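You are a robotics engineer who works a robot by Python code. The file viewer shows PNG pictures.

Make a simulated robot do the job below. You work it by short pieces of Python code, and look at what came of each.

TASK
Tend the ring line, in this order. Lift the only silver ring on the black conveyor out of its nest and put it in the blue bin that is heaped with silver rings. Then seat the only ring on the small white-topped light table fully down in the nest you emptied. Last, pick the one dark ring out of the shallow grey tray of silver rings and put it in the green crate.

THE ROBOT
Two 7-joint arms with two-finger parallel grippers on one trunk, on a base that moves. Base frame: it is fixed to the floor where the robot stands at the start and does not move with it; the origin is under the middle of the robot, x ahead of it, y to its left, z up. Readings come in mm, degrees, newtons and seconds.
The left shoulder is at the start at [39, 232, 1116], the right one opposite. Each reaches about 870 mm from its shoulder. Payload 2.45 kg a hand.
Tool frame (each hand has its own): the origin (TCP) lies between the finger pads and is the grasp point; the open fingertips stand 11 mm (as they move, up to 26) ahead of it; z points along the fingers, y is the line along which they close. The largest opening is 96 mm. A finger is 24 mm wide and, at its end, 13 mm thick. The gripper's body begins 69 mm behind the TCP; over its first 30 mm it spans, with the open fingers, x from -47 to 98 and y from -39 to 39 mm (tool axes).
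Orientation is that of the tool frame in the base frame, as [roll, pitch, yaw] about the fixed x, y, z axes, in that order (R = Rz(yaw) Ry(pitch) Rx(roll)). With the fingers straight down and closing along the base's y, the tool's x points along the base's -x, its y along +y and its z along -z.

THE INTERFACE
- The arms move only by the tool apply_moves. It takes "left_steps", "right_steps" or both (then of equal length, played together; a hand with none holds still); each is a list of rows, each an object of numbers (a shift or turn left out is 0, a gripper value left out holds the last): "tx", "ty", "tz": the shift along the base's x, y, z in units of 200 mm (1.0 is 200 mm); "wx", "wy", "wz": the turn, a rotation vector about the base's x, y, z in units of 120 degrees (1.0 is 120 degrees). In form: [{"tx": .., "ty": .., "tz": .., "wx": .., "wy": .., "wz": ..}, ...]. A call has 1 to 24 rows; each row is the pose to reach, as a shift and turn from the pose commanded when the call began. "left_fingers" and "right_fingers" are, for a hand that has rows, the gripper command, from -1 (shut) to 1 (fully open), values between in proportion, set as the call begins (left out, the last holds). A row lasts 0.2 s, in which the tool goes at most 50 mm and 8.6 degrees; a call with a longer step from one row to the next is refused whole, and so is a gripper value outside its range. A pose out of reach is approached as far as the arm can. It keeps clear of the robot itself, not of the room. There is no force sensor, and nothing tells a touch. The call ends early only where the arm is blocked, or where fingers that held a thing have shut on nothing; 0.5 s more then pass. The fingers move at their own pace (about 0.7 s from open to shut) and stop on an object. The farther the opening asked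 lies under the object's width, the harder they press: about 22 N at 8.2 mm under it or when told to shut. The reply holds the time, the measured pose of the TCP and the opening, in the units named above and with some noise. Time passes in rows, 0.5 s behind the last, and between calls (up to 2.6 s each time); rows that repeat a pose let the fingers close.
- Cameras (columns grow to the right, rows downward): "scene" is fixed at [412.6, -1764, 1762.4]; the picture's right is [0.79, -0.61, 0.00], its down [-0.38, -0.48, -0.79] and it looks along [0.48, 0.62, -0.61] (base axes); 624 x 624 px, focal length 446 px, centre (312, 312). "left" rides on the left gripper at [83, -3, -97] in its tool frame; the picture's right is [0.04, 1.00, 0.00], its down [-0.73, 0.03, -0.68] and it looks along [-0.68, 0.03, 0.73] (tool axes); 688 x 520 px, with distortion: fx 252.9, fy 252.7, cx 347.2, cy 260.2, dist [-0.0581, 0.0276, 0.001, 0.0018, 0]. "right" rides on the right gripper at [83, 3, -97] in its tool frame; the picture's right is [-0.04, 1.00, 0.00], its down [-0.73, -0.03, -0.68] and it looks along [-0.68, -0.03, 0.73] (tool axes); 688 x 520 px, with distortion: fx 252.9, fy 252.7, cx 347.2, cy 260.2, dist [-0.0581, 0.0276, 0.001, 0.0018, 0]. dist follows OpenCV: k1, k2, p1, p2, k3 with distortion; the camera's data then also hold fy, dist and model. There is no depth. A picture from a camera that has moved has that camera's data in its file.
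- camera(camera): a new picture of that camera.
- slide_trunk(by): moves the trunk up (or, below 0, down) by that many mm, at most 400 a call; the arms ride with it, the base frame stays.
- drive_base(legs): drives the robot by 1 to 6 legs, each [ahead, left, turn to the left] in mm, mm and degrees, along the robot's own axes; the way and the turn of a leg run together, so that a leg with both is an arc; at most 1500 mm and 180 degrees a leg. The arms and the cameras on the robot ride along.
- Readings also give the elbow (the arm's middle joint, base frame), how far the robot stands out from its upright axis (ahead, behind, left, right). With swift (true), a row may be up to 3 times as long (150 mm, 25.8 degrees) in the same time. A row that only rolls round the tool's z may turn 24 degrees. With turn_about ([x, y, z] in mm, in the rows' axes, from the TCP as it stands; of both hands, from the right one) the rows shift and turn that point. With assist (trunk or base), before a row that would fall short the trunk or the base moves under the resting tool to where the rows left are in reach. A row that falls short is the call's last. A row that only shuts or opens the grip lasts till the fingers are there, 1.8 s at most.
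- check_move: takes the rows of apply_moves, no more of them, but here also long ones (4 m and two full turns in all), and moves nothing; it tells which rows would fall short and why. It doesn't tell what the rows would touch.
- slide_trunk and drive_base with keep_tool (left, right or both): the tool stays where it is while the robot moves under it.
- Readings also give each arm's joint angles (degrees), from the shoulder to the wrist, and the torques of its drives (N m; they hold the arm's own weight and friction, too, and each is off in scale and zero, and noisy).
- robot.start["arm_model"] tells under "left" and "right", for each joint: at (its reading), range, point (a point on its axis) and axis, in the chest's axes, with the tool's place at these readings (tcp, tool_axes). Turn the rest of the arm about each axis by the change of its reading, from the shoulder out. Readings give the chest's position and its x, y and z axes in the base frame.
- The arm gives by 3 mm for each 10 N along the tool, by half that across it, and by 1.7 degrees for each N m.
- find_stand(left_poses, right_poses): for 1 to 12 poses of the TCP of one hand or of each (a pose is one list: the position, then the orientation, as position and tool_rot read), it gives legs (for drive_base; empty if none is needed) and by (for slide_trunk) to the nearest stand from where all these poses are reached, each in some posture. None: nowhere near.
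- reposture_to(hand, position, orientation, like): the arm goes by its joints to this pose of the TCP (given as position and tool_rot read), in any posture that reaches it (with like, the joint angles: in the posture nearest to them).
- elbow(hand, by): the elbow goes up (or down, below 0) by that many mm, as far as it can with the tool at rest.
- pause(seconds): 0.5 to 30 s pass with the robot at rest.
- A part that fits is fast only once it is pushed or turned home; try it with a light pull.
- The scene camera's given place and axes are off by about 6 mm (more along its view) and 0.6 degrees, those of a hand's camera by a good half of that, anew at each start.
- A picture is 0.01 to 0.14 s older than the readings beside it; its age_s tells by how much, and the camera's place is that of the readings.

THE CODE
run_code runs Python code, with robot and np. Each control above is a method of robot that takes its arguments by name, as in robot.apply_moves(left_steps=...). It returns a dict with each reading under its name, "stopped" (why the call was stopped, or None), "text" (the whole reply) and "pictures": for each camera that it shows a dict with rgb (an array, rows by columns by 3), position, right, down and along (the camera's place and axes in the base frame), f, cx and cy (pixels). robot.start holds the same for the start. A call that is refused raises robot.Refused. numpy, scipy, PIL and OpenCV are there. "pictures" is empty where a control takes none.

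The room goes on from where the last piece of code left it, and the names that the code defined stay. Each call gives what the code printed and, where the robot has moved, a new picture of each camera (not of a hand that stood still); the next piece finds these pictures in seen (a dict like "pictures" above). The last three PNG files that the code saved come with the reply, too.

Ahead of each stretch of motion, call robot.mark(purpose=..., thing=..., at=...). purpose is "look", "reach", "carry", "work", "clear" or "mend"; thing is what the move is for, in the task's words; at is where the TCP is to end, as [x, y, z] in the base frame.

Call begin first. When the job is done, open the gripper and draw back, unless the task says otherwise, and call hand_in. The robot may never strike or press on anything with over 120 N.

Request:
begin()

```text
The code runs in /workdir/runs/start0.
time: 0.0
left_position: [437.9, 303.6, 1079.5]
left_tool_rot: [-180.0, -0.1, -180.0]
left_opening: 96.2
left_joint angles: [100.5, 58.9, -66.8, 108.3, -77.8, 115.2, -127.2]
left_joint torques: [14.26, -0.79, 8.52, 0.67, 0.13, -0.02, 0.04]
left_elbow: [236.6, 511.4, 1145.3]
right_position: [355.0, -464.6, 1069.7]
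right_tool_rot: [-180.0, -0.1, -180.0]
right_opening: 96.3
right_joint angles: [15.4, 114.2, 0.1, 111.7, -63.9, 90.9, -160.2]
right_joint torques: [6.98, 14.28, 8.23, -2.68, 0.11, -0.06, 0.06]
right_elbow: [43.6, -544.0, 1259.6]
trunk travel left (down, up): [-285.0, 282.0]
robot x, y, heading: [2.3, -1.7, -0.1]
stands out: [490.0, 275.0, 588.0, 623.0]
chest position: [21.4, -0.6, 1116.0]
chest axes: [[0.9957, 0.0001, -0.0923], [0.0, 1.0, 0.0007], [0.0923, -0.0007, 0.9957]]
at 0 s; pictures: scene, right, left
```

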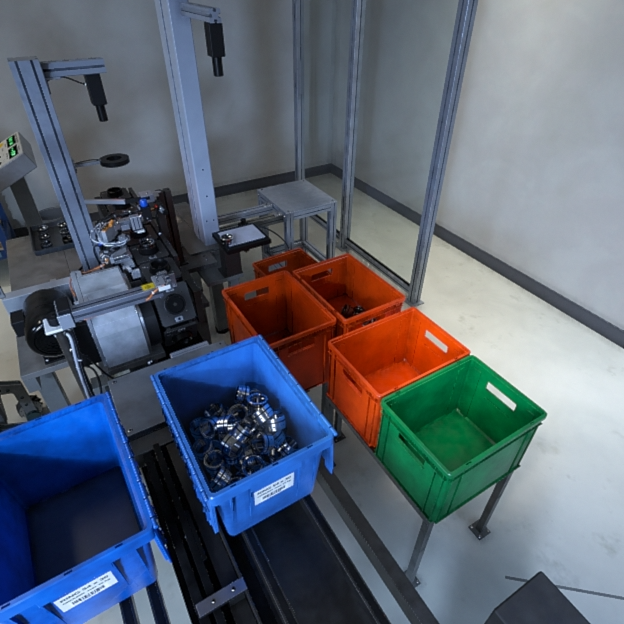

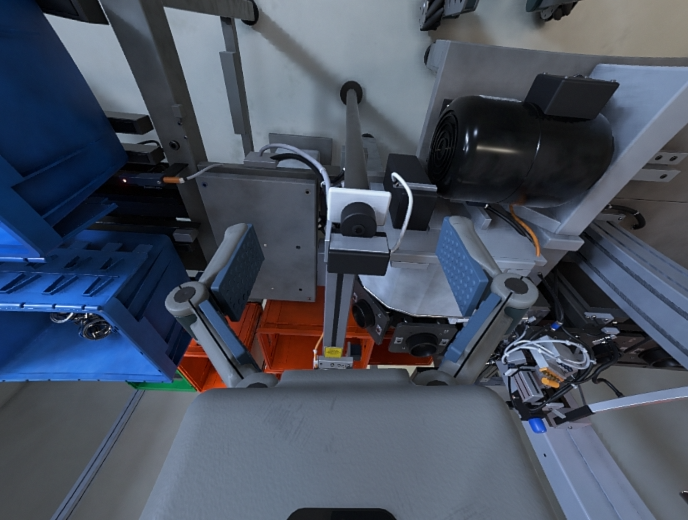

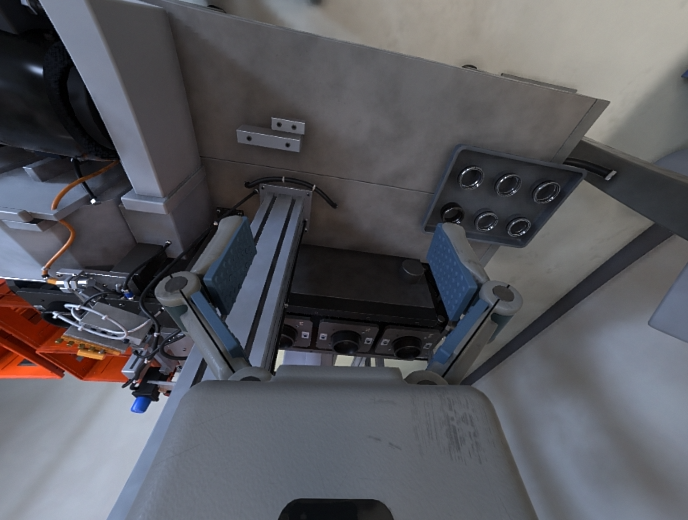

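```python
import numpy as np, cv2
from PIL import Image
s=robot.start
print(s.keys())
print(s['arm_model'])
for k,v in s['pictures'].items():
    print(k,{a:b for a,b in v.items() if a!='rgb'})
    Image.fromarray(v['rgb']).save(f'{k}0.png')
def crop(img,box,scale,name):
    im=Image.fromarray(img).crop(box)
    im=im.resize((int(im.width*scale),int(im.height*scale)),Image.BICUBIC)
    im.save(name)
P=s['pictures']
crop(P['scene']['rgb'],(0,130,312,442),4,'a.png')
crop(P['scene']['rgb'],(80,170,290,310),6,'b.png')
crop(P['left']['rgb'],(400,120,620,270),5,'c.png')
```

```text
dict_keys(['stopped', 'text', 'time', 'left_position', 'left_tool_rot', 'left_opening', 'left_joint angles', 'left_joint torques', 'left_elbow', 'right_position', 'right_tool_rot', 'right_opening', 'right_joint angles', 'right_joint torques', 'right_elbow', 'trunk travel left (down, up)', 'robot x, y, heading', 'stands out', 'chest position', 'chest axes', 'pictures', 'arm_model'])
{'left': {'at': [100.45, 58.9, -66.76, 108.34, -77.82, 115.21, -127.23], 'range': [[-66.0, 170.0], [-23.0, 147.0], [-147.0, 147.0], [2.0, 144.0], [-164.0, 164.0], [-115.0, 115.0], [-172.0, 172.0]], 'point': [[16.3, 162.1, 0.9], [16.3, 233.1, 0.9], [68.6, 321.3, 10.6], [211.9, 512.6, 49.6], [284.5, 459.8, 105.7], [393.3, 304.7, 208.4], [398.4, 304.7, 153.6]], 'axis': [[-0.0001, -1.0, 0.0007], [-0.1846, 0.0007, 0.9828], [-0.5078, -0.8563, -0.0948], [0.5016, -0.2044, -0.8406], [-0.505, 0.7198, -0.4763], [0.7924, 0.6054, 0.0746], [-0.0943, 0.0008, 0.9955]], 'slides': [False, False, False, False, False, False, False], 'tcp': [412.7, 304.6, 2.7], 'tool_axes': [[-0.9955, -0.0004, -0.0943], [-0.0003, 1.0, -0.0009], [0.0943, -0.0008, -0.9955]]}, 'right': {'at': [15.39, 114.18, 0.06, 111.74, -63.88, 90.87, -160.23], 'range': [[-66.0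, 170.0], [-23.0, 147.0], [-147.0, 147.0], [2.0, 144.0], [-164.0, 164.0], [-115.0, 115.0], [-172.0, 172.0]], 'point': [[16.3, -160.7, 1.1], [16.3, -231.7, 1.2], [5.0, -325.6, 41.8], [7.8, -544.6, 145.0], [110.4, -536.1, 169.7], [311.9, -463.2, 192.1], [317.1, -463.3, 137.3]], 'axis': [[-0.0001, -1.0, 0.0007], [-0.9633, -0.0001, -0.2684], [-0.11, -0.912, 0.3952], [-0.2459, 0.4102, 0.8782], [0.9353, 0.3383, 0.1038], [-0.3368, 0.941, -0.0324], [0.0944, -0.0005, -0.9955]], 'slides': [False, False, False, False, False, False, False], 'tcp': [331.4, -463.3, -13.6], 'tool_axes': [[-0.9955, 0.0, -0.0944], [0.0, 1.0, -0.0005], [0.0944, -0.0005, -0.9955]]}}
scene {'position': array([  412.6, -1764. ,  1762.4]), 'right': array([ 0.7909, -0.612 ,  0.    ]), 'down': array([-0.3752, -0.4849, -0.79  ]), 'along': array([ 0.4835,  0.6248, -0.6131]), 'f': 445.8, 'cx': 312.0, 'cy': 312.0, 'age_s': 0.074}
right {'position': array([ 272.9, -462.4, 1167.6]), 'right': array([3.970e-02, 9.992e-01, 5.000e-04]), 'down': array([ 0.7345, -0.0295,  0.6779]), 'along': array([ 0.6774, -0.0266, -0.7351]), 'f': 252.9, 'cx': 347.2, 'cy': 260.2, 'fy': 252.7, 'dist': array([-0.0581,  0.0276,  0.001 ,  0.0018,  0.    ]), 'model': 'radial', 'age_s': 0.031}
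left {'position': array([ 354. ,  299.2, 1175.9]), 'right': array([-0.04  ,  0.9992,  0.0013]), 'down': array([0.7334, 0.0284, 0.6792]), 'along': array([ 0.6787,  0.0281, -0.7339]), 'f': 252.9, 'cx': 347.2, 'cy': 260.2, 'fy': 252.7, 'dist': array([-0.0581,  0.0276,  0.001 ,  0.0018,  0.    ]), 'model': 'radial', 'age_s': 0.053}
at 0 s; pictures: a.png, b.png, c.png
```

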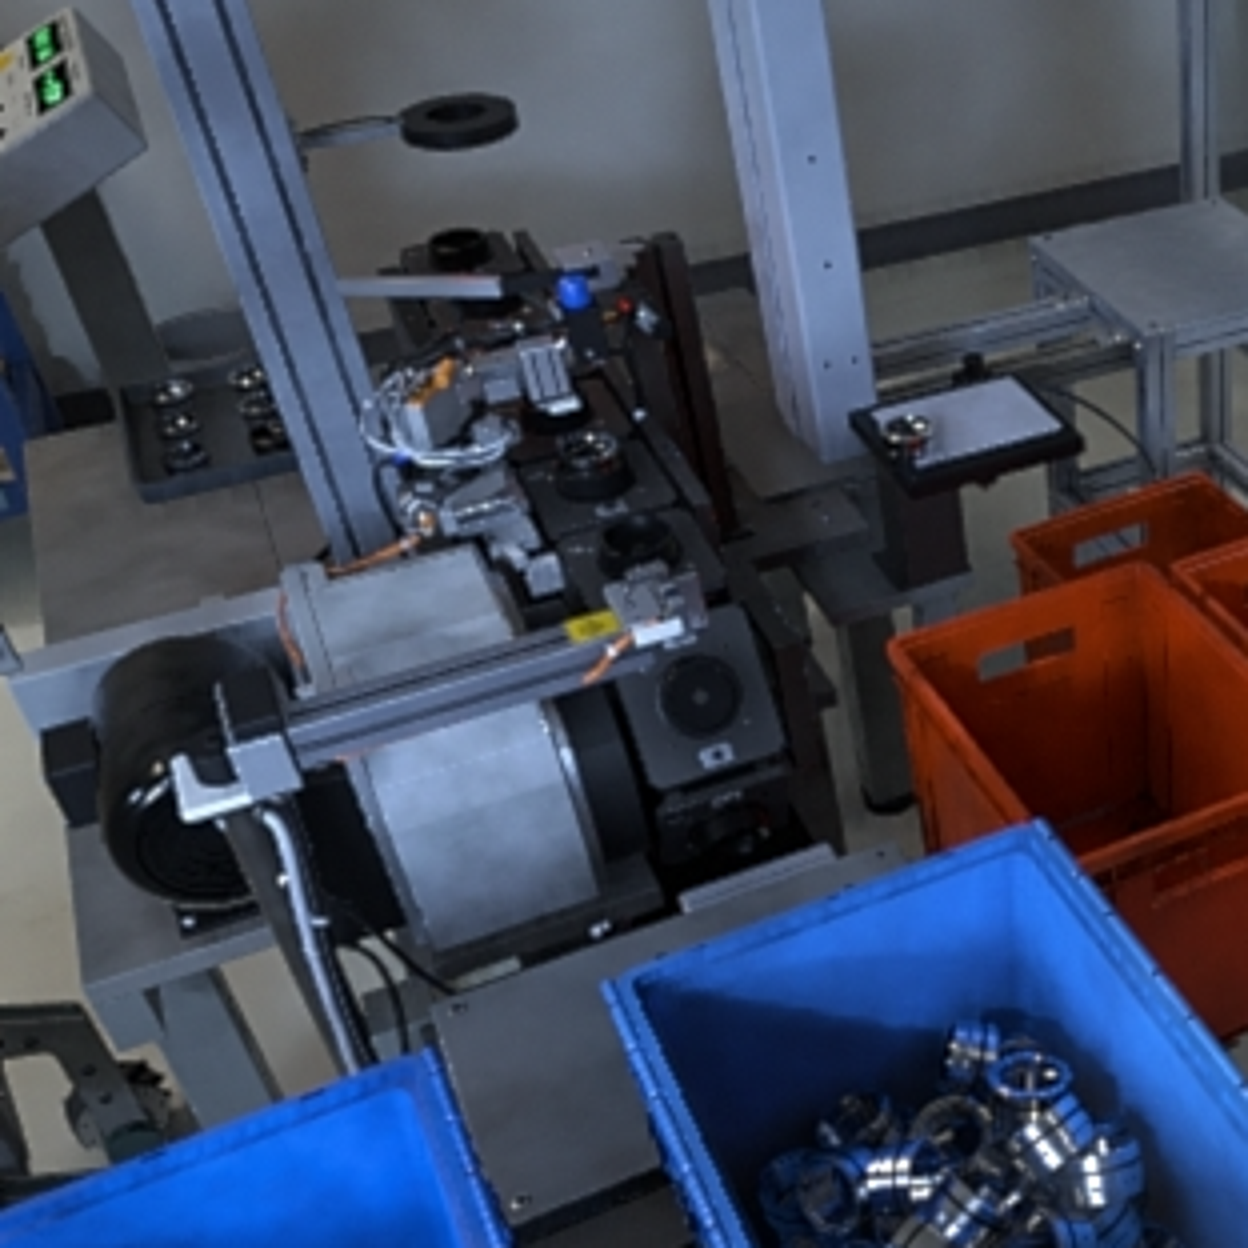

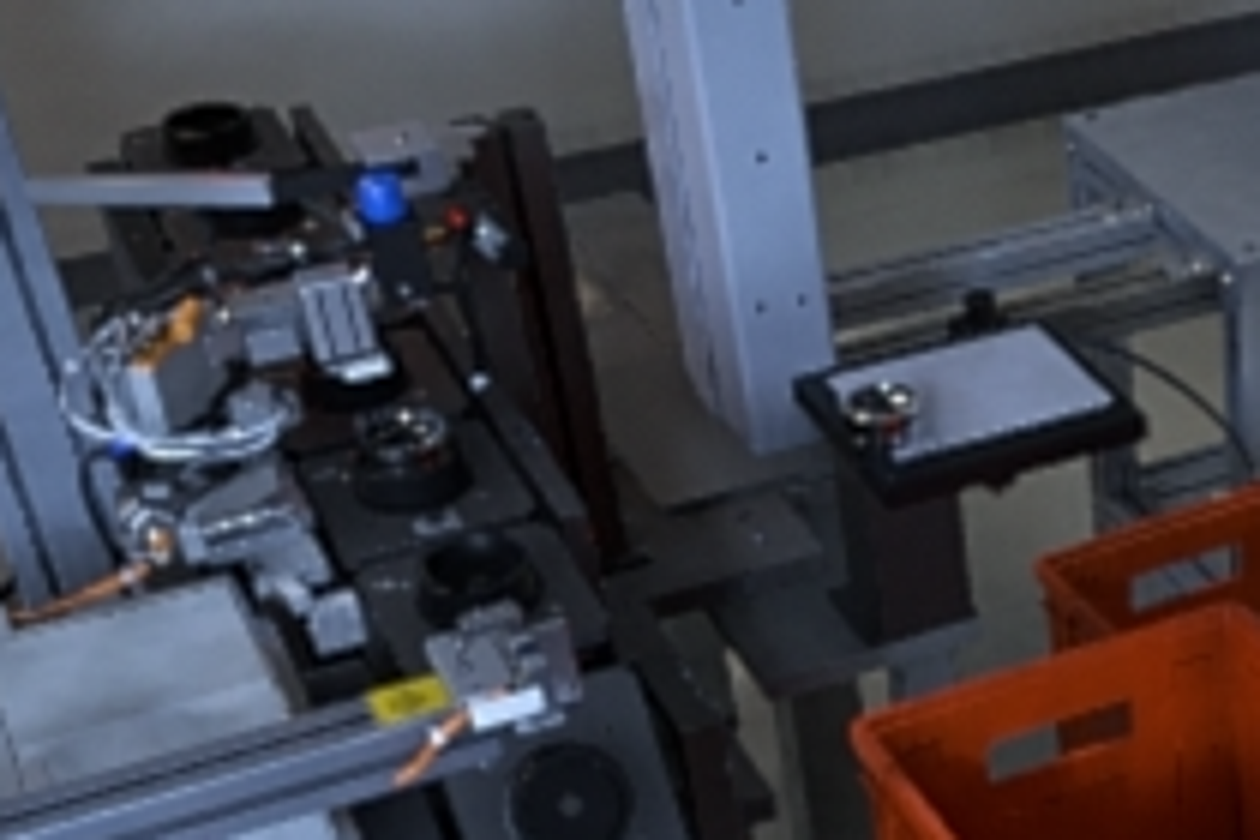

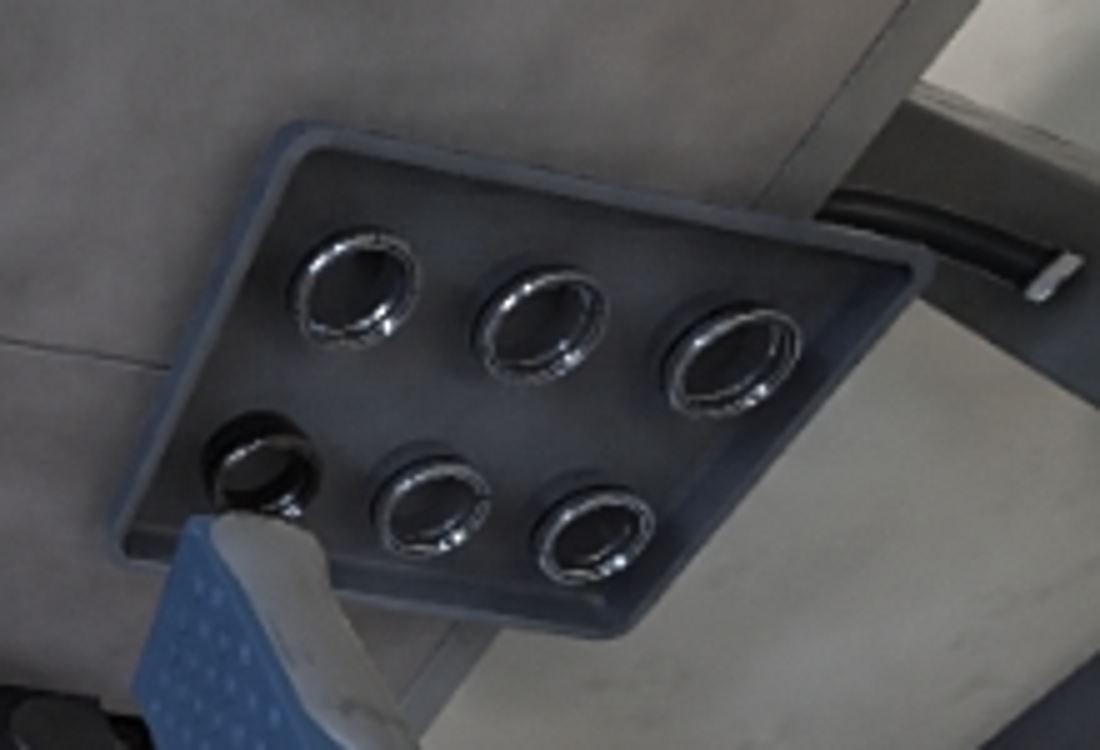

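```python
from scipy.spatial.transform import Rotation as Rot
def ray(c,u,v):
    if 'dist' in c:
        K=np.array([[c['f'],0,c['cx']],[0,c['fy'],c['cy']],[0,0,1]])
        p=cv2.undistortPointsIter(np.array([[[u,v]]],float),K,np.array(c['dist']),None,None,(3,100,1e-9))[0,0]
    else:
        p=np.array([(u-c['cx'])/c['f'],(v-c['cy'])/c['f']])
    d=np.array(c['right'])*p[0]+np.array(c['down'])*p[1]+np.array(c['along'])
    return np.array(c['position'],float),d/np.linalg.norm(d)
def proj(c,X):
    X=np.atleast_2d(np.array(X,float))-np.array(c['position'])
    Xc=np.stack([X@c['right'],X@c['down'],X@c['along']],1)
    if 'dist' in c:
        K=np.array([[c['f'],0,c['cx']],[0,c['fy'],c['cy']],[0,0,1]])
        return cv2.projectPoints(Xc,np.zeros(3),np.zeros(3),K,np.array(c['dist']))[0][:,0]
    return np.stack([c['cx']+c['f']*Xc[:,0]/Xc[:,2],c['cy']+c['f']*Xc[:,1]/Xc[:,2]],1)
def tri(*obs):
    A=np.zeros((3,3));b=np.zeros(3);rs=[]
    for c,u,v in obs:
        o,d=ray(c,u,v);M=np.eye(3)-np.outer(d,d);A+=M;b+=M@o;rs.append((o,d))
    X=np.linalg.solve(A,b)
    return X.round(1),[round(float(np.linalg.norm(np.cross(X-o,d))),1) for o,d in rs]
def atz(c,u,v,z):
    o,d=ray(c,u,v);return (o+d*(z-o[2])/d[2]).round(1)
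def atx(c,u,v,x):
    o,d=ray(c,u,v);return (o+d*(x-o[0])/d[0]).round(1)
def aty(c,u,v,y):
    o,d=ray(c,u,v);return (o+d*(y-o[1])/d[1]).round(1)
S0,L0,R0=P['scene'],P['left'],P['right']
print(tri((S0,67.5,239.3),(L0,452.4,214)))
print(tri((S0,46.5,243.8),(L0,471.4,177.4)))
print(tri((S0,45,236.3),(L0,508,185)))
print(tri((S0,43.3,228),(L0,546.6,192)))
print('blue cap',tri((S0,143.4,203),(L0,141,404),(R0,538,425)))
print('yellow',tri((S0,148,286.7),(R0,333,352)))
crop(R0['rgb'],(290,260,688,480),3.5,'a.png')
crop(L0['rgb'],(0,200,344,460),4,'b.png')
crop(R0['rgb'],(0,130,344,420),4,'c.png')
```

```text
(array([658.8, 554.6, 681.3]), [1.5, 1.5])
(array([565.6, 563.4, 685.2]), [0.1, 0.1])
(array([577.5, 646.4, 687.1]), [0.1, 0.1])
(array([589.3, 735.6, 691.5]), [2.3, 2.3])
blue cap (array([ 893.4,  -78.6, 1024.4]), [11.2, 7.1, 7.6])
yellow (array([ 717.9, -504.8,  942.3]), [4.4, 4.4])
at 0 s; pictures: a.png, b.png, c.png
```

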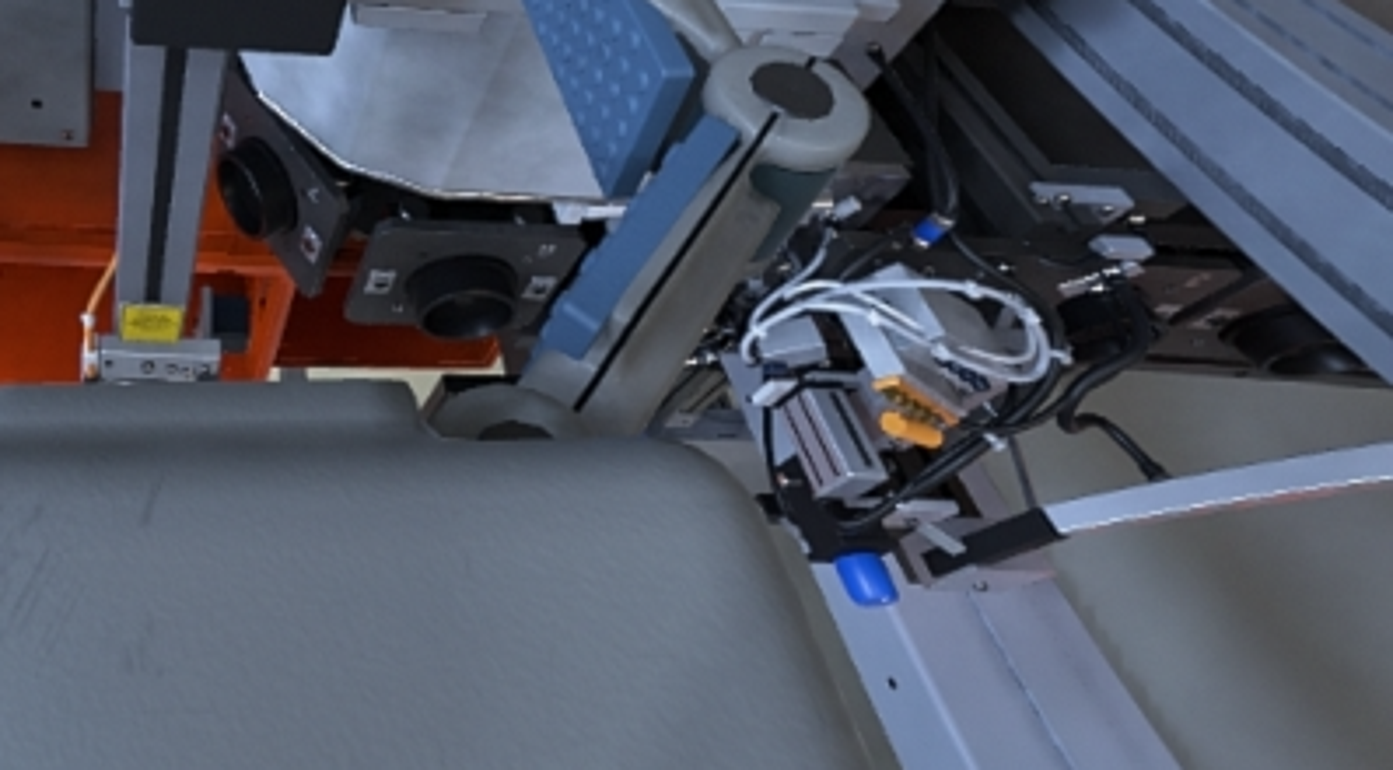

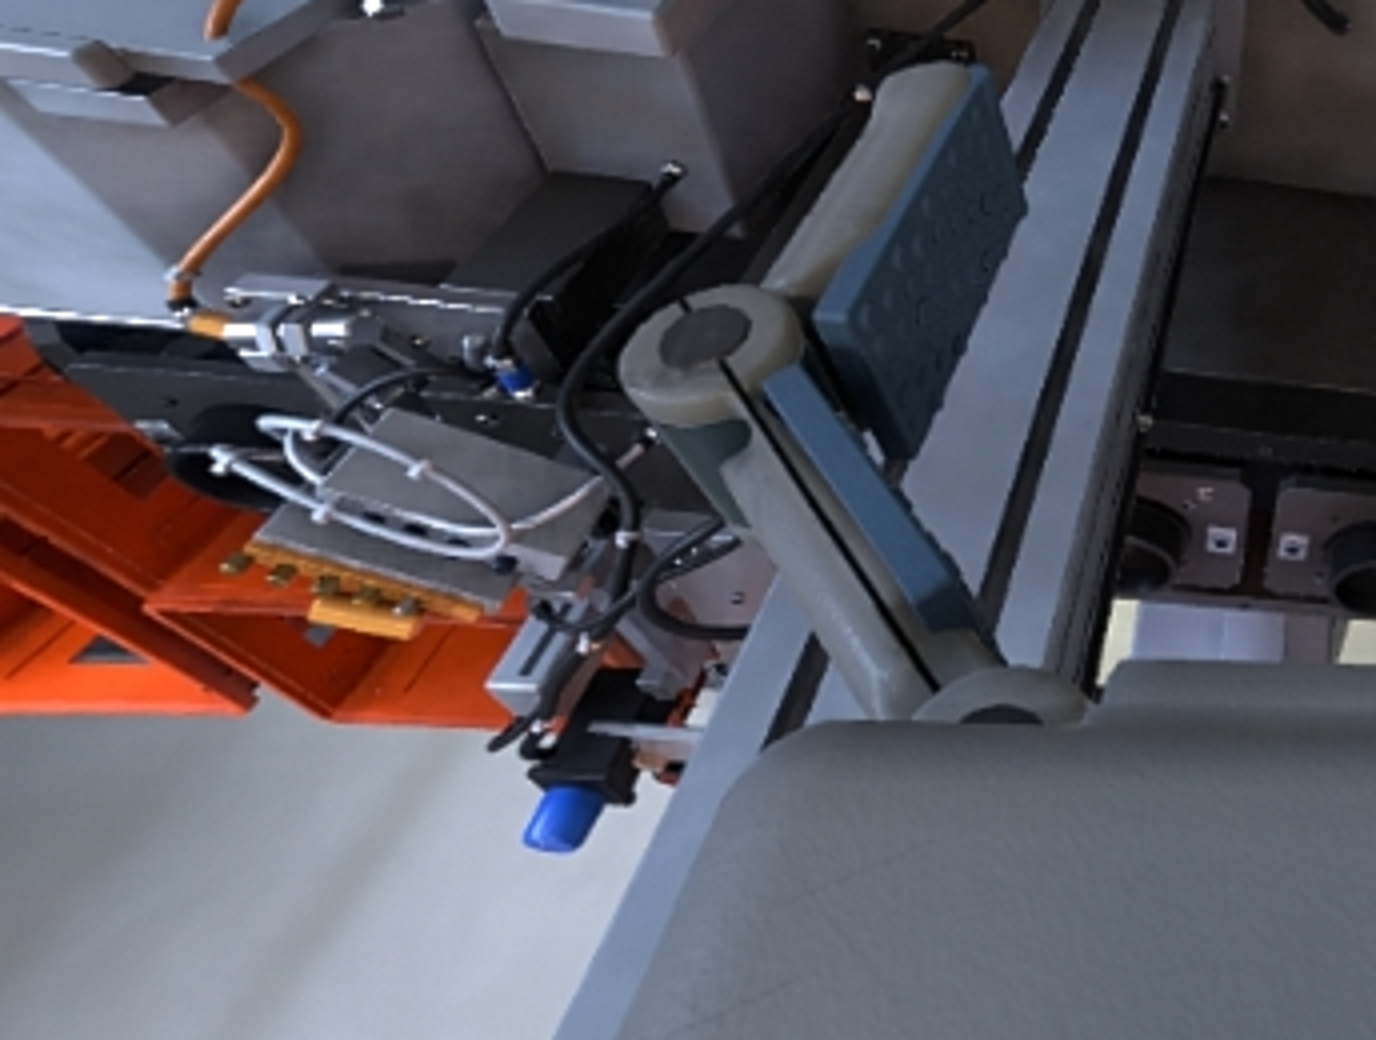

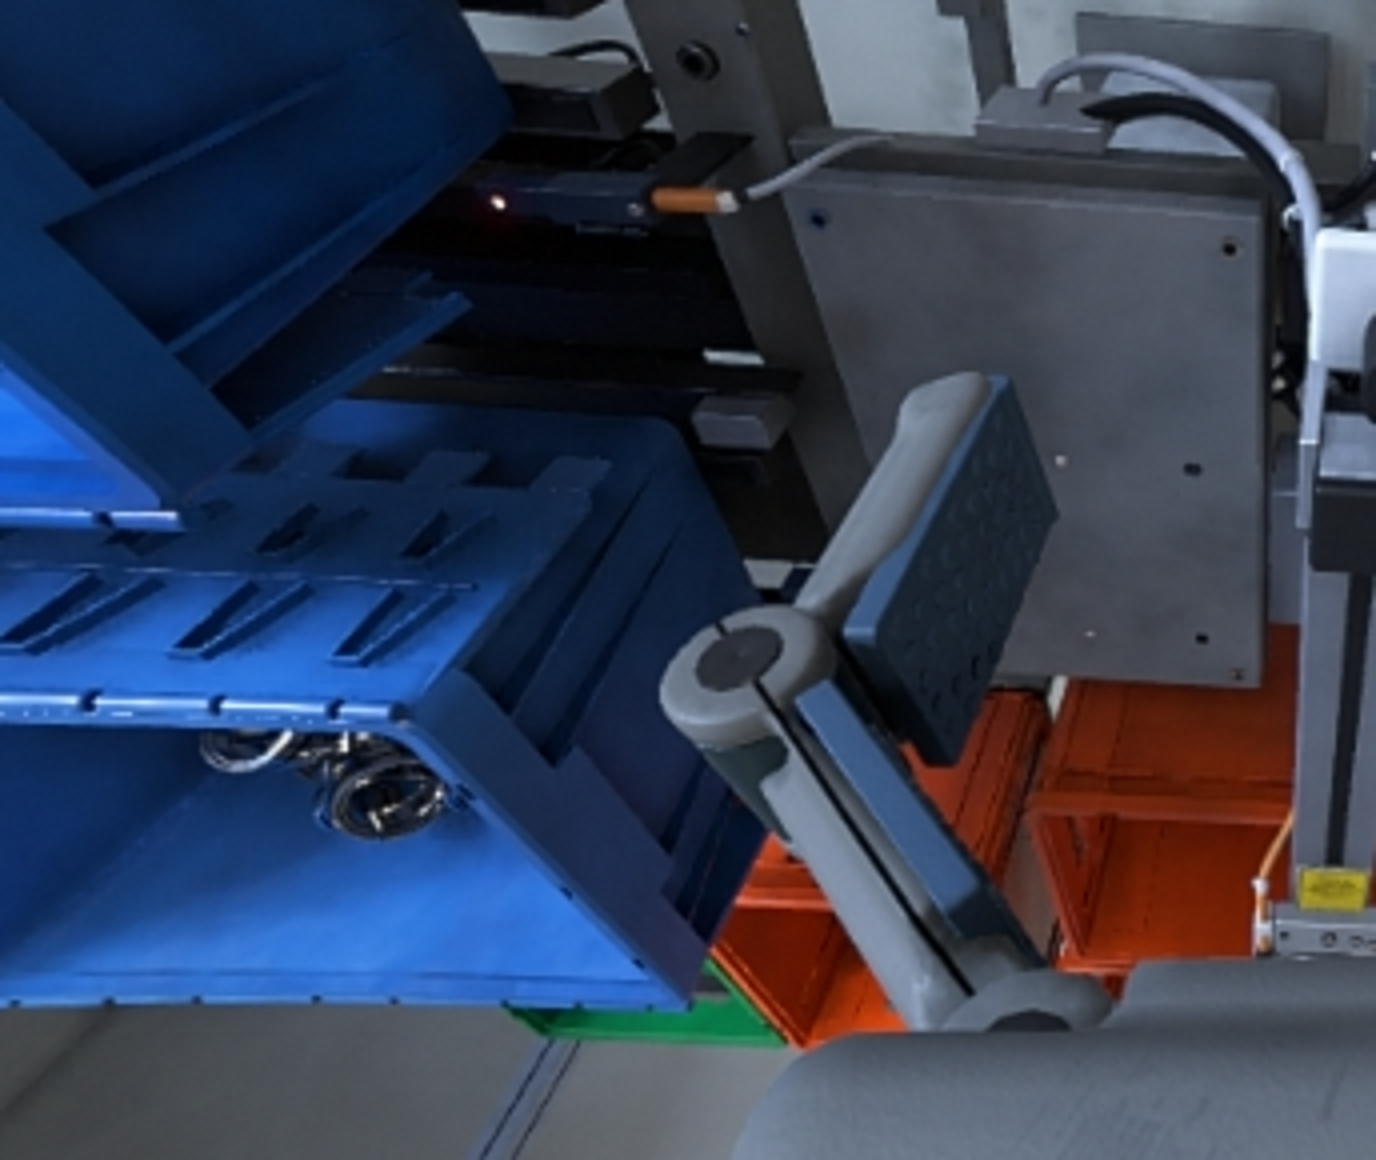

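```python
print('bin near+y',tri((S0,151.5,376),(R0,101.3,308)))
print('bin far+y',tri((S0,260,335),(R0,172,381)))
print('green far+y',tri((S0,472,354),(R0,197.5,391)))
print('nest empty top',tri((S0,159.6,263.5),(R0,423.7,349.4)))
print('nest tilted',tri((S0,175.2,304),(R0,358,314)))
print('empty blue far+y',tri((S0,108,393),(R0,45,260)))
print('plate hole',tri((S0,114,382),(R0,307,191.7)))
print('plate hole2',tri((S0,130,431),(R0,204.7,184.5)))
print('rail end',tri((S0,60,318),(R0,388,253)))
print('orange',tri((S0,110,222),(R0,550,383),(L0,91,354)))
print('cyl',tri((S0,135.5,216),(R0,534,398),(L0,130,373)))
crop(S0['rgb'],(0,0,312,312),4,'a.png')
crop(S0['rgb'],(200,150,624,624),3,'b.png')
crop(S0['rgb'],(0,312,312,624),4,'c.png')
```

```text
bin near+y (array([ 579.9, -873.2,  928.8]), [1.2, 1.2])
bin far+y (array([ 881.8, -914.3,  929.6]), [4.5, 4.5])
green far+y (array([ 1505.3, -1228.1,   729.5]), [5.2, 5.2])
nest empty top (array([ 829.4, -303.5,  886.3]), [7.2, 7.2])
nest tilted (array([ 804.7, -453.5,  799.6]), [6.9, 6.9])
empty blue far+y (array([ 472.4, -865.9,  931.1]), [1.3, 1.3])
plate hole (array([ 521.4, -557.4,  679.1]), [1.2, 1.2])
plate hole2 (array([ 495.6, -775.4,  671. ]), [3.0, 3.0])
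rail end (array([ 469.1, -427.6,  916.2]), [20.3, 20.3])
orange (array([ 751.3, -103.5,  994.4]), [14.0, 11.2, 7.4])
cyl (array([844.2, -92.9, 988.1]), [11.4, 5.2, 8.3])
at 0 s; pictures: a.png, b.png, c.png
```

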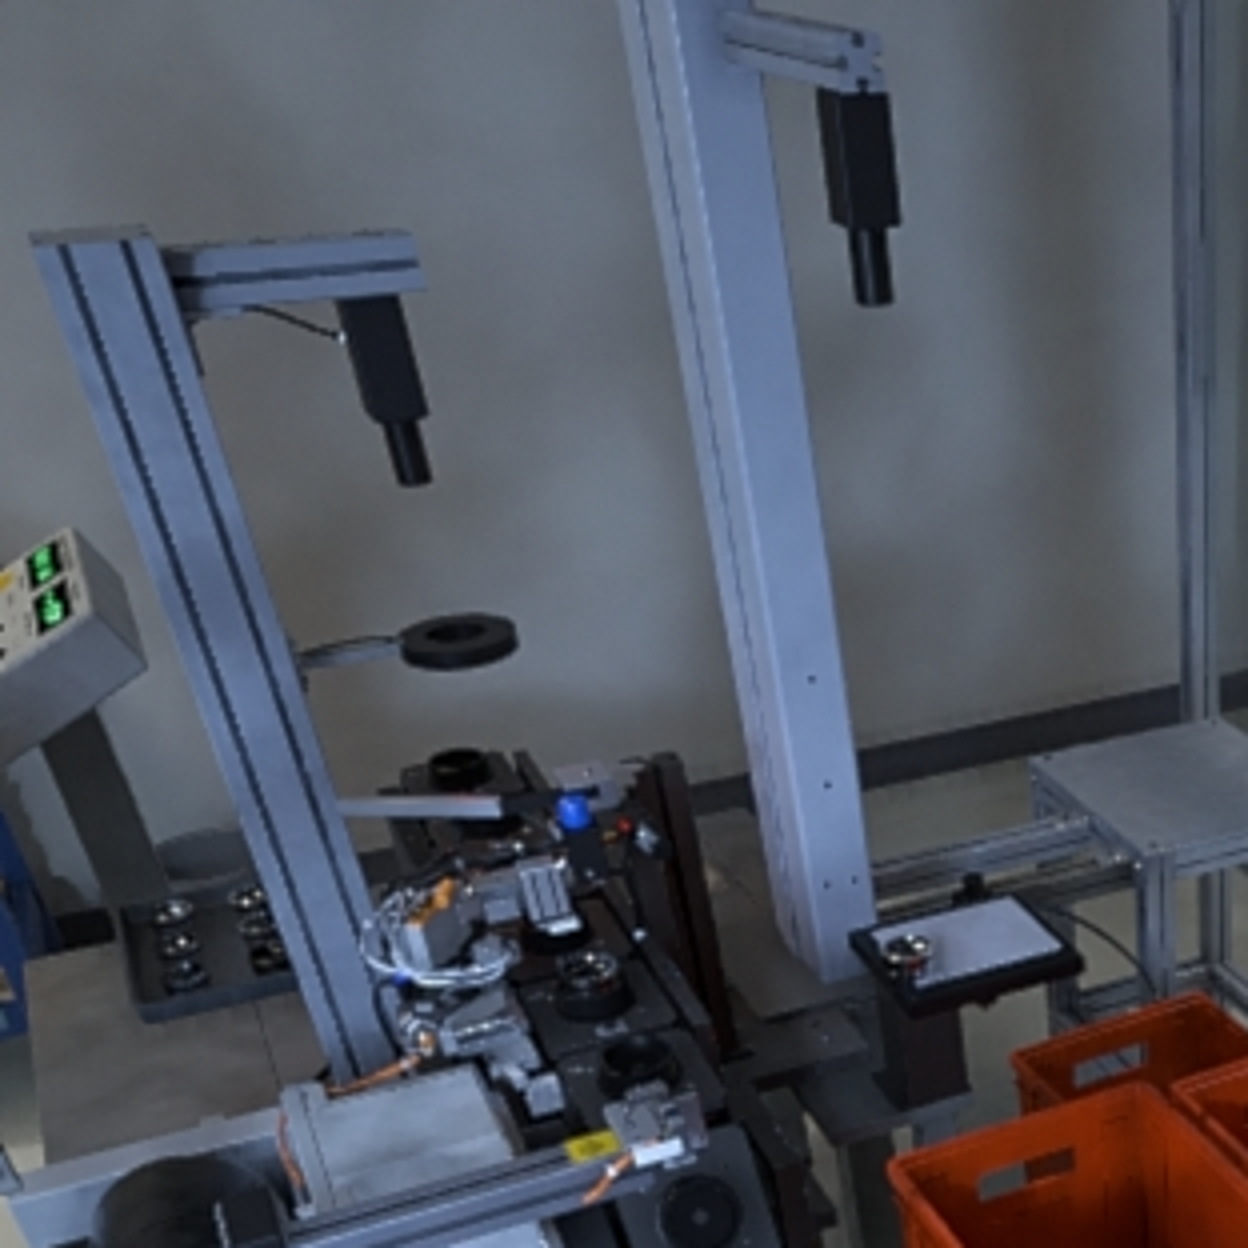

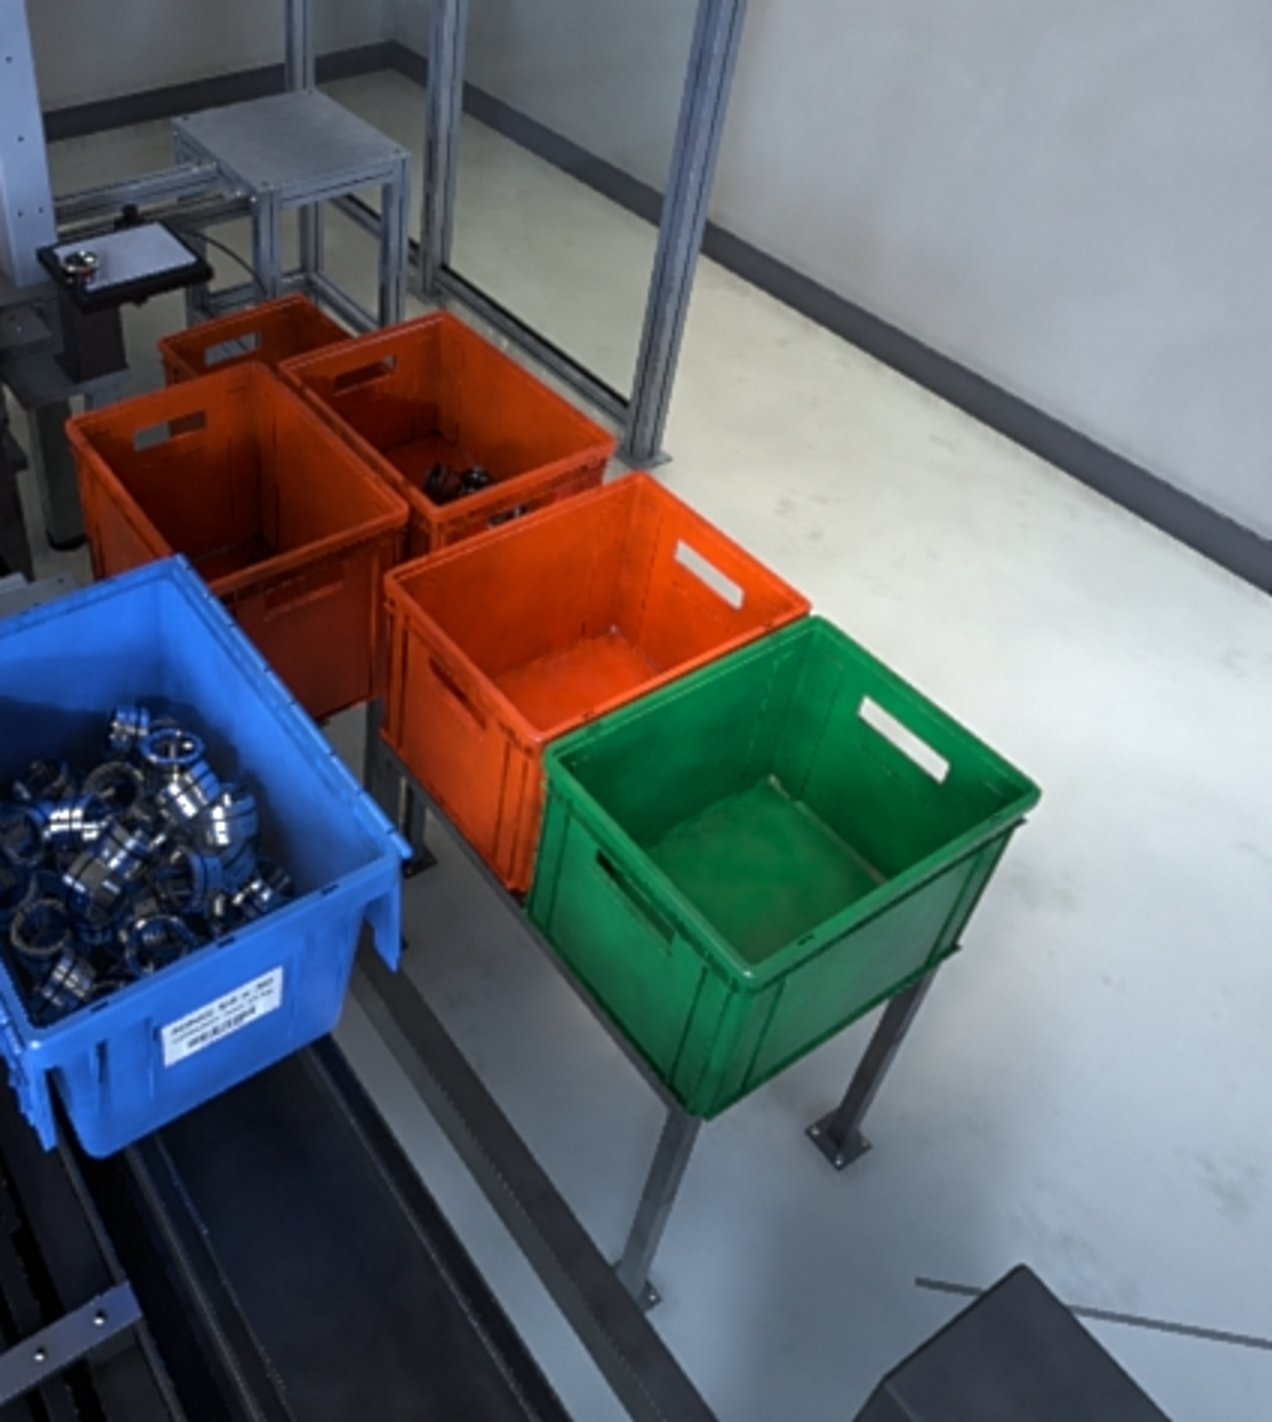

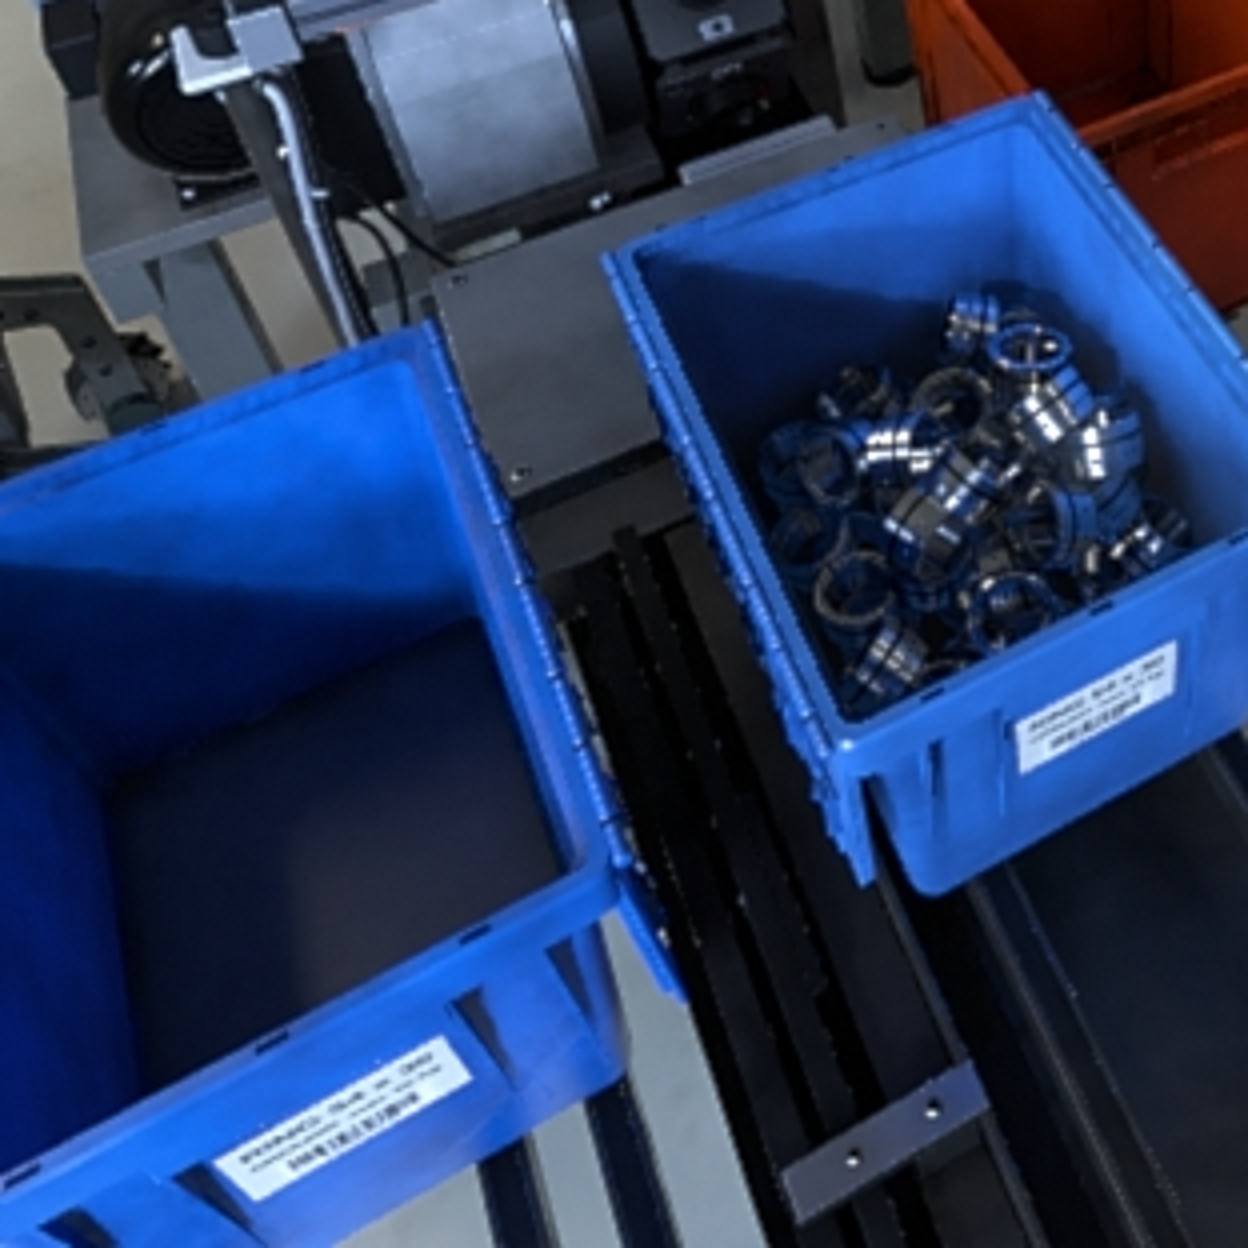

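```python
th=np.radians(-7.7); EX=np.array([np.cos(th),np.sin(th),0]); EY=np.array([-np.sin(th),np.cos(th),0]); EZ=np.array([0,0,1.])
def L(p): p=np.array(p,float); return np.array([p@EX,p@EY,p[2]]).round(0)
def B(q): return q[0]*EX+q[1]*EY+q[2]*EZ
def show(n,p): print(n,p,'line',L(p))
for n,u,v,z in [('corner',331,173,0),('wallR',623,347,0),('wallL',215,197,0),('wallL2',20,238,0),('post1',413,304,0),('post2',344,250,0),('post3',301,215,0),('gleg1',480,531,0),('gleg2',411,582,0),
 ('g1',381,401,730),('g2',472,354,730),('g3',547,414,730),('g4',452,480,730),('b3',336,434,930),('b4',208,505,930),('eb',154,529,930),
 ('o1',222,291,730),('o2',286,270,730),('o3',336,320,730),('o4',349,253,730),('o5',405,297,730),('o6',328,342,730),('o7',413,306,730),
 ('box',541,571,0),('box',541,571,400),('box',541,571,800),('rod',505,577,0),('rod',623,598,0),('tleg',222,331,0),('smalltab leg',331,262,0),('wheel',35,410,50)]:
    show(n,atz(S0,u,v,z))
for z in [750,800,850,900,950]:
    print(z,'ltring',atz(S0,226.8,236.5,z),'nestring',atz(S0,146.8,241.5,z))
    print('   lt corners',[L(atz(S0,80+u/6,170+v/6,z-30)) for u,v in [(826,378),(1037,323),(1113,402),(895,463)]])
for n,u,v in [('t1',608,101),('t2',160,0),('t3',484,265),('col',256,192),('col2',305,198)]:
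    show(n,atz(L0,u,v,660))
for n,u,v in [('t1',437,41),('t2',687,58)]:
    show(n,atz(R0,u,v,660))
for n,u,v in [('foot',350,92),('foot2',250,12),('foot3',432,55)]:
    show(n,atz(R0,u,v,0))
```

```text
corner [3460.  1839.4    0. ] line [3182. 2286.    0.]
wallR [ 3038.2 -1346.9     0. ] line [3191. -928.    0.]
wallL [2170.2 2038.2    0. ] line [1878. 2311.    0.]
wallL2 [ 514.  2280.9    0. ] line [ 204. 2329.    0.]
post1 [2382.4 -307.9   -0. ] line [2402.   14.   -0.]
post2 [2487.5  506.5    0. ] line [2397.  835.    0.]
post3 [2592.1 1213.5   -0. ] line [2406. 1550.   -0.]
gleg1 [ 1463.9 -1489.5     0. ] line [ 1650. -1280.     0.]
gleg2 [ 1109.9 -1448.8     0. ] line [ 1294. -1287.     0.]
g1 [ 1123.8 -1183.7   730. ] line [ 1272. -1022.   730.]
g2 [ 1511.8 -1224.2   730. ] line [ 1662. -1011.   730.]
g3 [ 1471.9 -1515.3   730. ] line [ 1662. -1304.   730.]
g4 [ 1081.9 -1480.8   730. ] line [ 1271. -1322.   730.]
b3 [  837.6 -1303.1   930. ] line [ 1005. -1179.   930.]
b4 [  531.6 -1278.    930. ] line [  698. -1195.   930.]
eb [  429.8 -1258.6   930. ] line [  595. -1190.   930.]
o1 [1024.8 -381.5  730. ] line [1067. -241.  730.]
o2 [1318.6 -410.6  730. ] line [1362. -230.  730.]
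o3 [1267.4 -804.2  730. ] line [1364. -627.  730.]
o4 [1628.2 -468.4  730. ] line [1676. -246.  730.]
o5 [1576.3 -860.2  730. ] line [1677. -641.  730.]
o6 [1166.7 -880.4  730. ] line [1274. -716.  730.]
o7 [1556.8 -919.7  730. ] line [1666. -703.  730.]
box [ 1517.  -1716.8    -0. ] line [ 1733. -1498.    -0.]
box [ 1266.3 -1727.5   400. ] line [ 1486. -1542.   400.]
box [ 1015.7 -1738.2   800. ] line [ 1239. -1586.   800.]
rod [ 1393.9 -1647.4     0. ] line [ 1602. -1446.     0.]
rod [ 1663.  -1942.2     0. ] line [ 1908. -1702.     0.]
tleg [1251.4  218.9    0. ] line [1211.  385.    0.]
smalltab leg [2291.9  430.5    0. ] line [2214.  734.    0.]
wheel [215.8 191.5  50. ] line [188. 219.  50.]
750 ltring [1248.8  -23.8  750. ] nestring [930.6 161.1 750. ]
   lt corners [array([1233.,  255.,  720.]), array([1424.,  259.,  720.]), array([1420.,   99.,  720.]), array([1229.,   94.,  720.])]
800 ltring [1207.5 -109.7  800. ] nestring [905.  66. 800.]
   lt corners [array([1204.,  161.,  770.]), array([1386.,  165.,  770.]), array([1383.,   13.,  770.]), array([1201.,    9.,  770.])]
850 ltring [1166.2 -195.7  850. ] nestring [879.4 -29.  850. ]
   lt corners [array([1176.,   68.,  820.]), array([1349.,   72.,  820.]), array([1345.,  -73.,  820.]), array([1173.,  -77.,  820.])]
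900 ltring [1124.9 -281.6  900. ] nestring [ 853.8 -124.1  900. ]
   lt corners [array([1148.,  -26.,  870.]), array([1312.,  -22.,  870.]), array([1308., -159.,  870.]), array([1145., -163.,  870.])]
950 ltring [1083.6 -367.6  950. ] nestring [ 828.2 -219.2  950. ]
   lt corners [array([1120., -119.,  920.]), array([1274., -116.,  920.]), array([1271., -245.,  920.]), array([1117., -249.,  920.])]
t1 [425.8 766.4 660. ] line [319. 817. 660.]
t2 [330.6  28.3 660. ] line [324.  72. 660.]
t3 [834.4 711.5 660. ] line [732. 817. 660.]
col [630.2 105.8 660. ] line [610. 189. 660.]
col2 [642.  215.2 660. ] line [607. 299. 660.]
t1 [ 285.7 -324.7  660. ] line [ 327. -283.  660.]
t2 [333.4  61.9 660. ] line [322. 106. 660.]
foot [ 445.9 -458.5    0. ] line [ 503. -395.    0.]
foot2 [ 202.6 -787.     0. ] line [ 306. -753.    0.]
foot3 [ 340.9 -156.     0. ] line [ 359. -109.    0.]
at 0 s; pictures: none, as the robot has not moved
```

```python
for n,u,v,z in [('ped base',226,277,660),('ped base2',242,272,660),('col base',205.5,245.5,660),('tab corner',210,286,660),('o8',253,264,730),('o8',253,264,500),('o8',253,264,280),('o9',301,248,500),('o9',301,248,280)]:
    show(n,atz(S0,u,v,z))
def rpy(R): return Rot.from_matrix(R).as_euler('xyz',degrees=True)
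def Rm(r): return Rot.from_euler('xyz',r,degrees=True).as_matrix()
RD=Rm([180,0,180])
def ori(yaw,tilt,spin=0):
    # fingers tilted by tilt from straight down toward heading yaw; spin about tool z
    return Rot.from_euler('z',yaw,degrees=True).as_matrix()@Rot.from_euler('y',-tilt,degrees=True).as_matrix()@RD@Rot.from_euler('z',spin,degrees=True).as_matrix()
for p in [[854,-124,900],[1166,-195,850],[659,555,675]]:
    for tilt in [0,30,60]:
        r=robot.find_stand(right_poses=[p+list(rpy(ori(0,tilt)))])
        print(p,tilt,r['text'] if r else r)
```

```text
ped base [1133.5 -201.8  660. ] line [1150.  -48.  660.]
ped base2 [1211.6 -209.9  660. ] line [1229.  -46.  660.]
col base [1192.8  113.2  660. ] line [1167.  272.  660.]
tab corner [1043.3 -222.1  660. ] line [1064.  -80.  660.]
o8 [1232.3 -282.   730. ] line [1259. -114.  730.]
o8 [1414.9   48.2  500. ] line [1396.  237.  500.]
o8 [1589.5  364.   280. ] line [1526.  574.  280.]
o9 [1720.9   28.5  500. ] line [1702.  259.  500.]
o9 [1948.9  340.9  280. ] line [1886.  599.  280.]
[854, -124, 900] 0 legs: [[225.0, 150.0, 0.0], [0.0, 0.0, 15.0]]
by: 0.0
[854, -124, 900] 30 legs: [[225.0, 150.0, 0.0]]
by: 0.0
[854, -124, 900] 60 legs: [[150.0, 150.0, 0.0]]
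by: 0.0
[1166, -195, 850] 0 legs: None
by: None
[1166, -195, 850] 30 legs: None
by: None
[1166, -195, 850] 60 legs: [[225.0, 75.0, 0.0], [0.0, 0.0, 30.0]]
by: -100.0
[659, 555, 675] 0 legs: [[225.0, 375.0, 0.0]]
by: -200.0
[659, 555, 675] 30 legs: [[225.0, 375.0, 0.0]]
by: -100.0
[659, 555, 675] 60 legs: [[75.0, 375.0, 0.0]]
by: -200.0
at 0 s; pictures: scene
```

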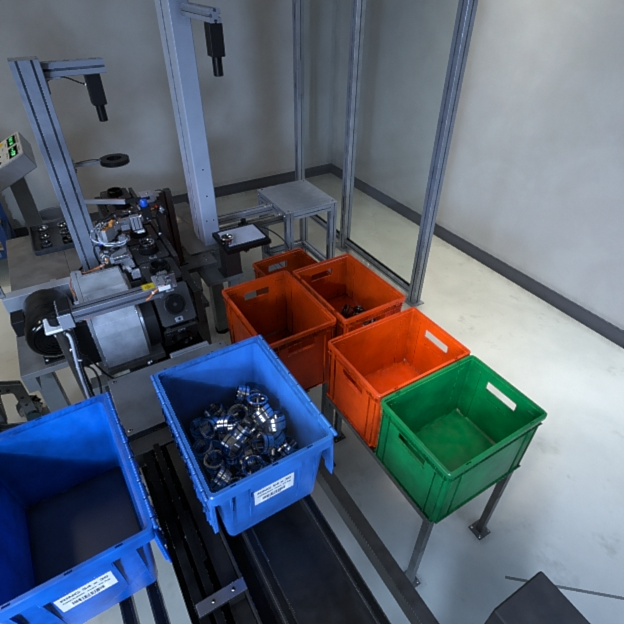

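```python
def avg(cam,n=6):
    ims=[];c=None
    for i in range(n):
        c=robot.camera(camera=cam)['pictures'][cam];ims.append(c)
    c=dict(c)
    c['rgb']=np.mean([i['rgb'].astype(float) for i in ims],0).round().astype(np.uint8)
    for k in ['position','right','down','along']:
        c[k]=np.mean([i[k] for i in ims],0)
    return c
def gcrop(c,box,scale,name,g=0.6):
    im=(255*(c['rgb']/255.)**g).astype(np.uint8)
    crop(im,box,scale,name)
S0=avg('scene');R0=avg('right');L0=avg('left')
gcrop(R0,(380,0,688,130),4.5,'a.png')
gcrop(S0,(0,280,160,440),7,'b.png')
gcrop(L0,(0,0,688,260),2,'c.png')
```

```text
at 0 s; pictures: a.png, b.png, c.png
```

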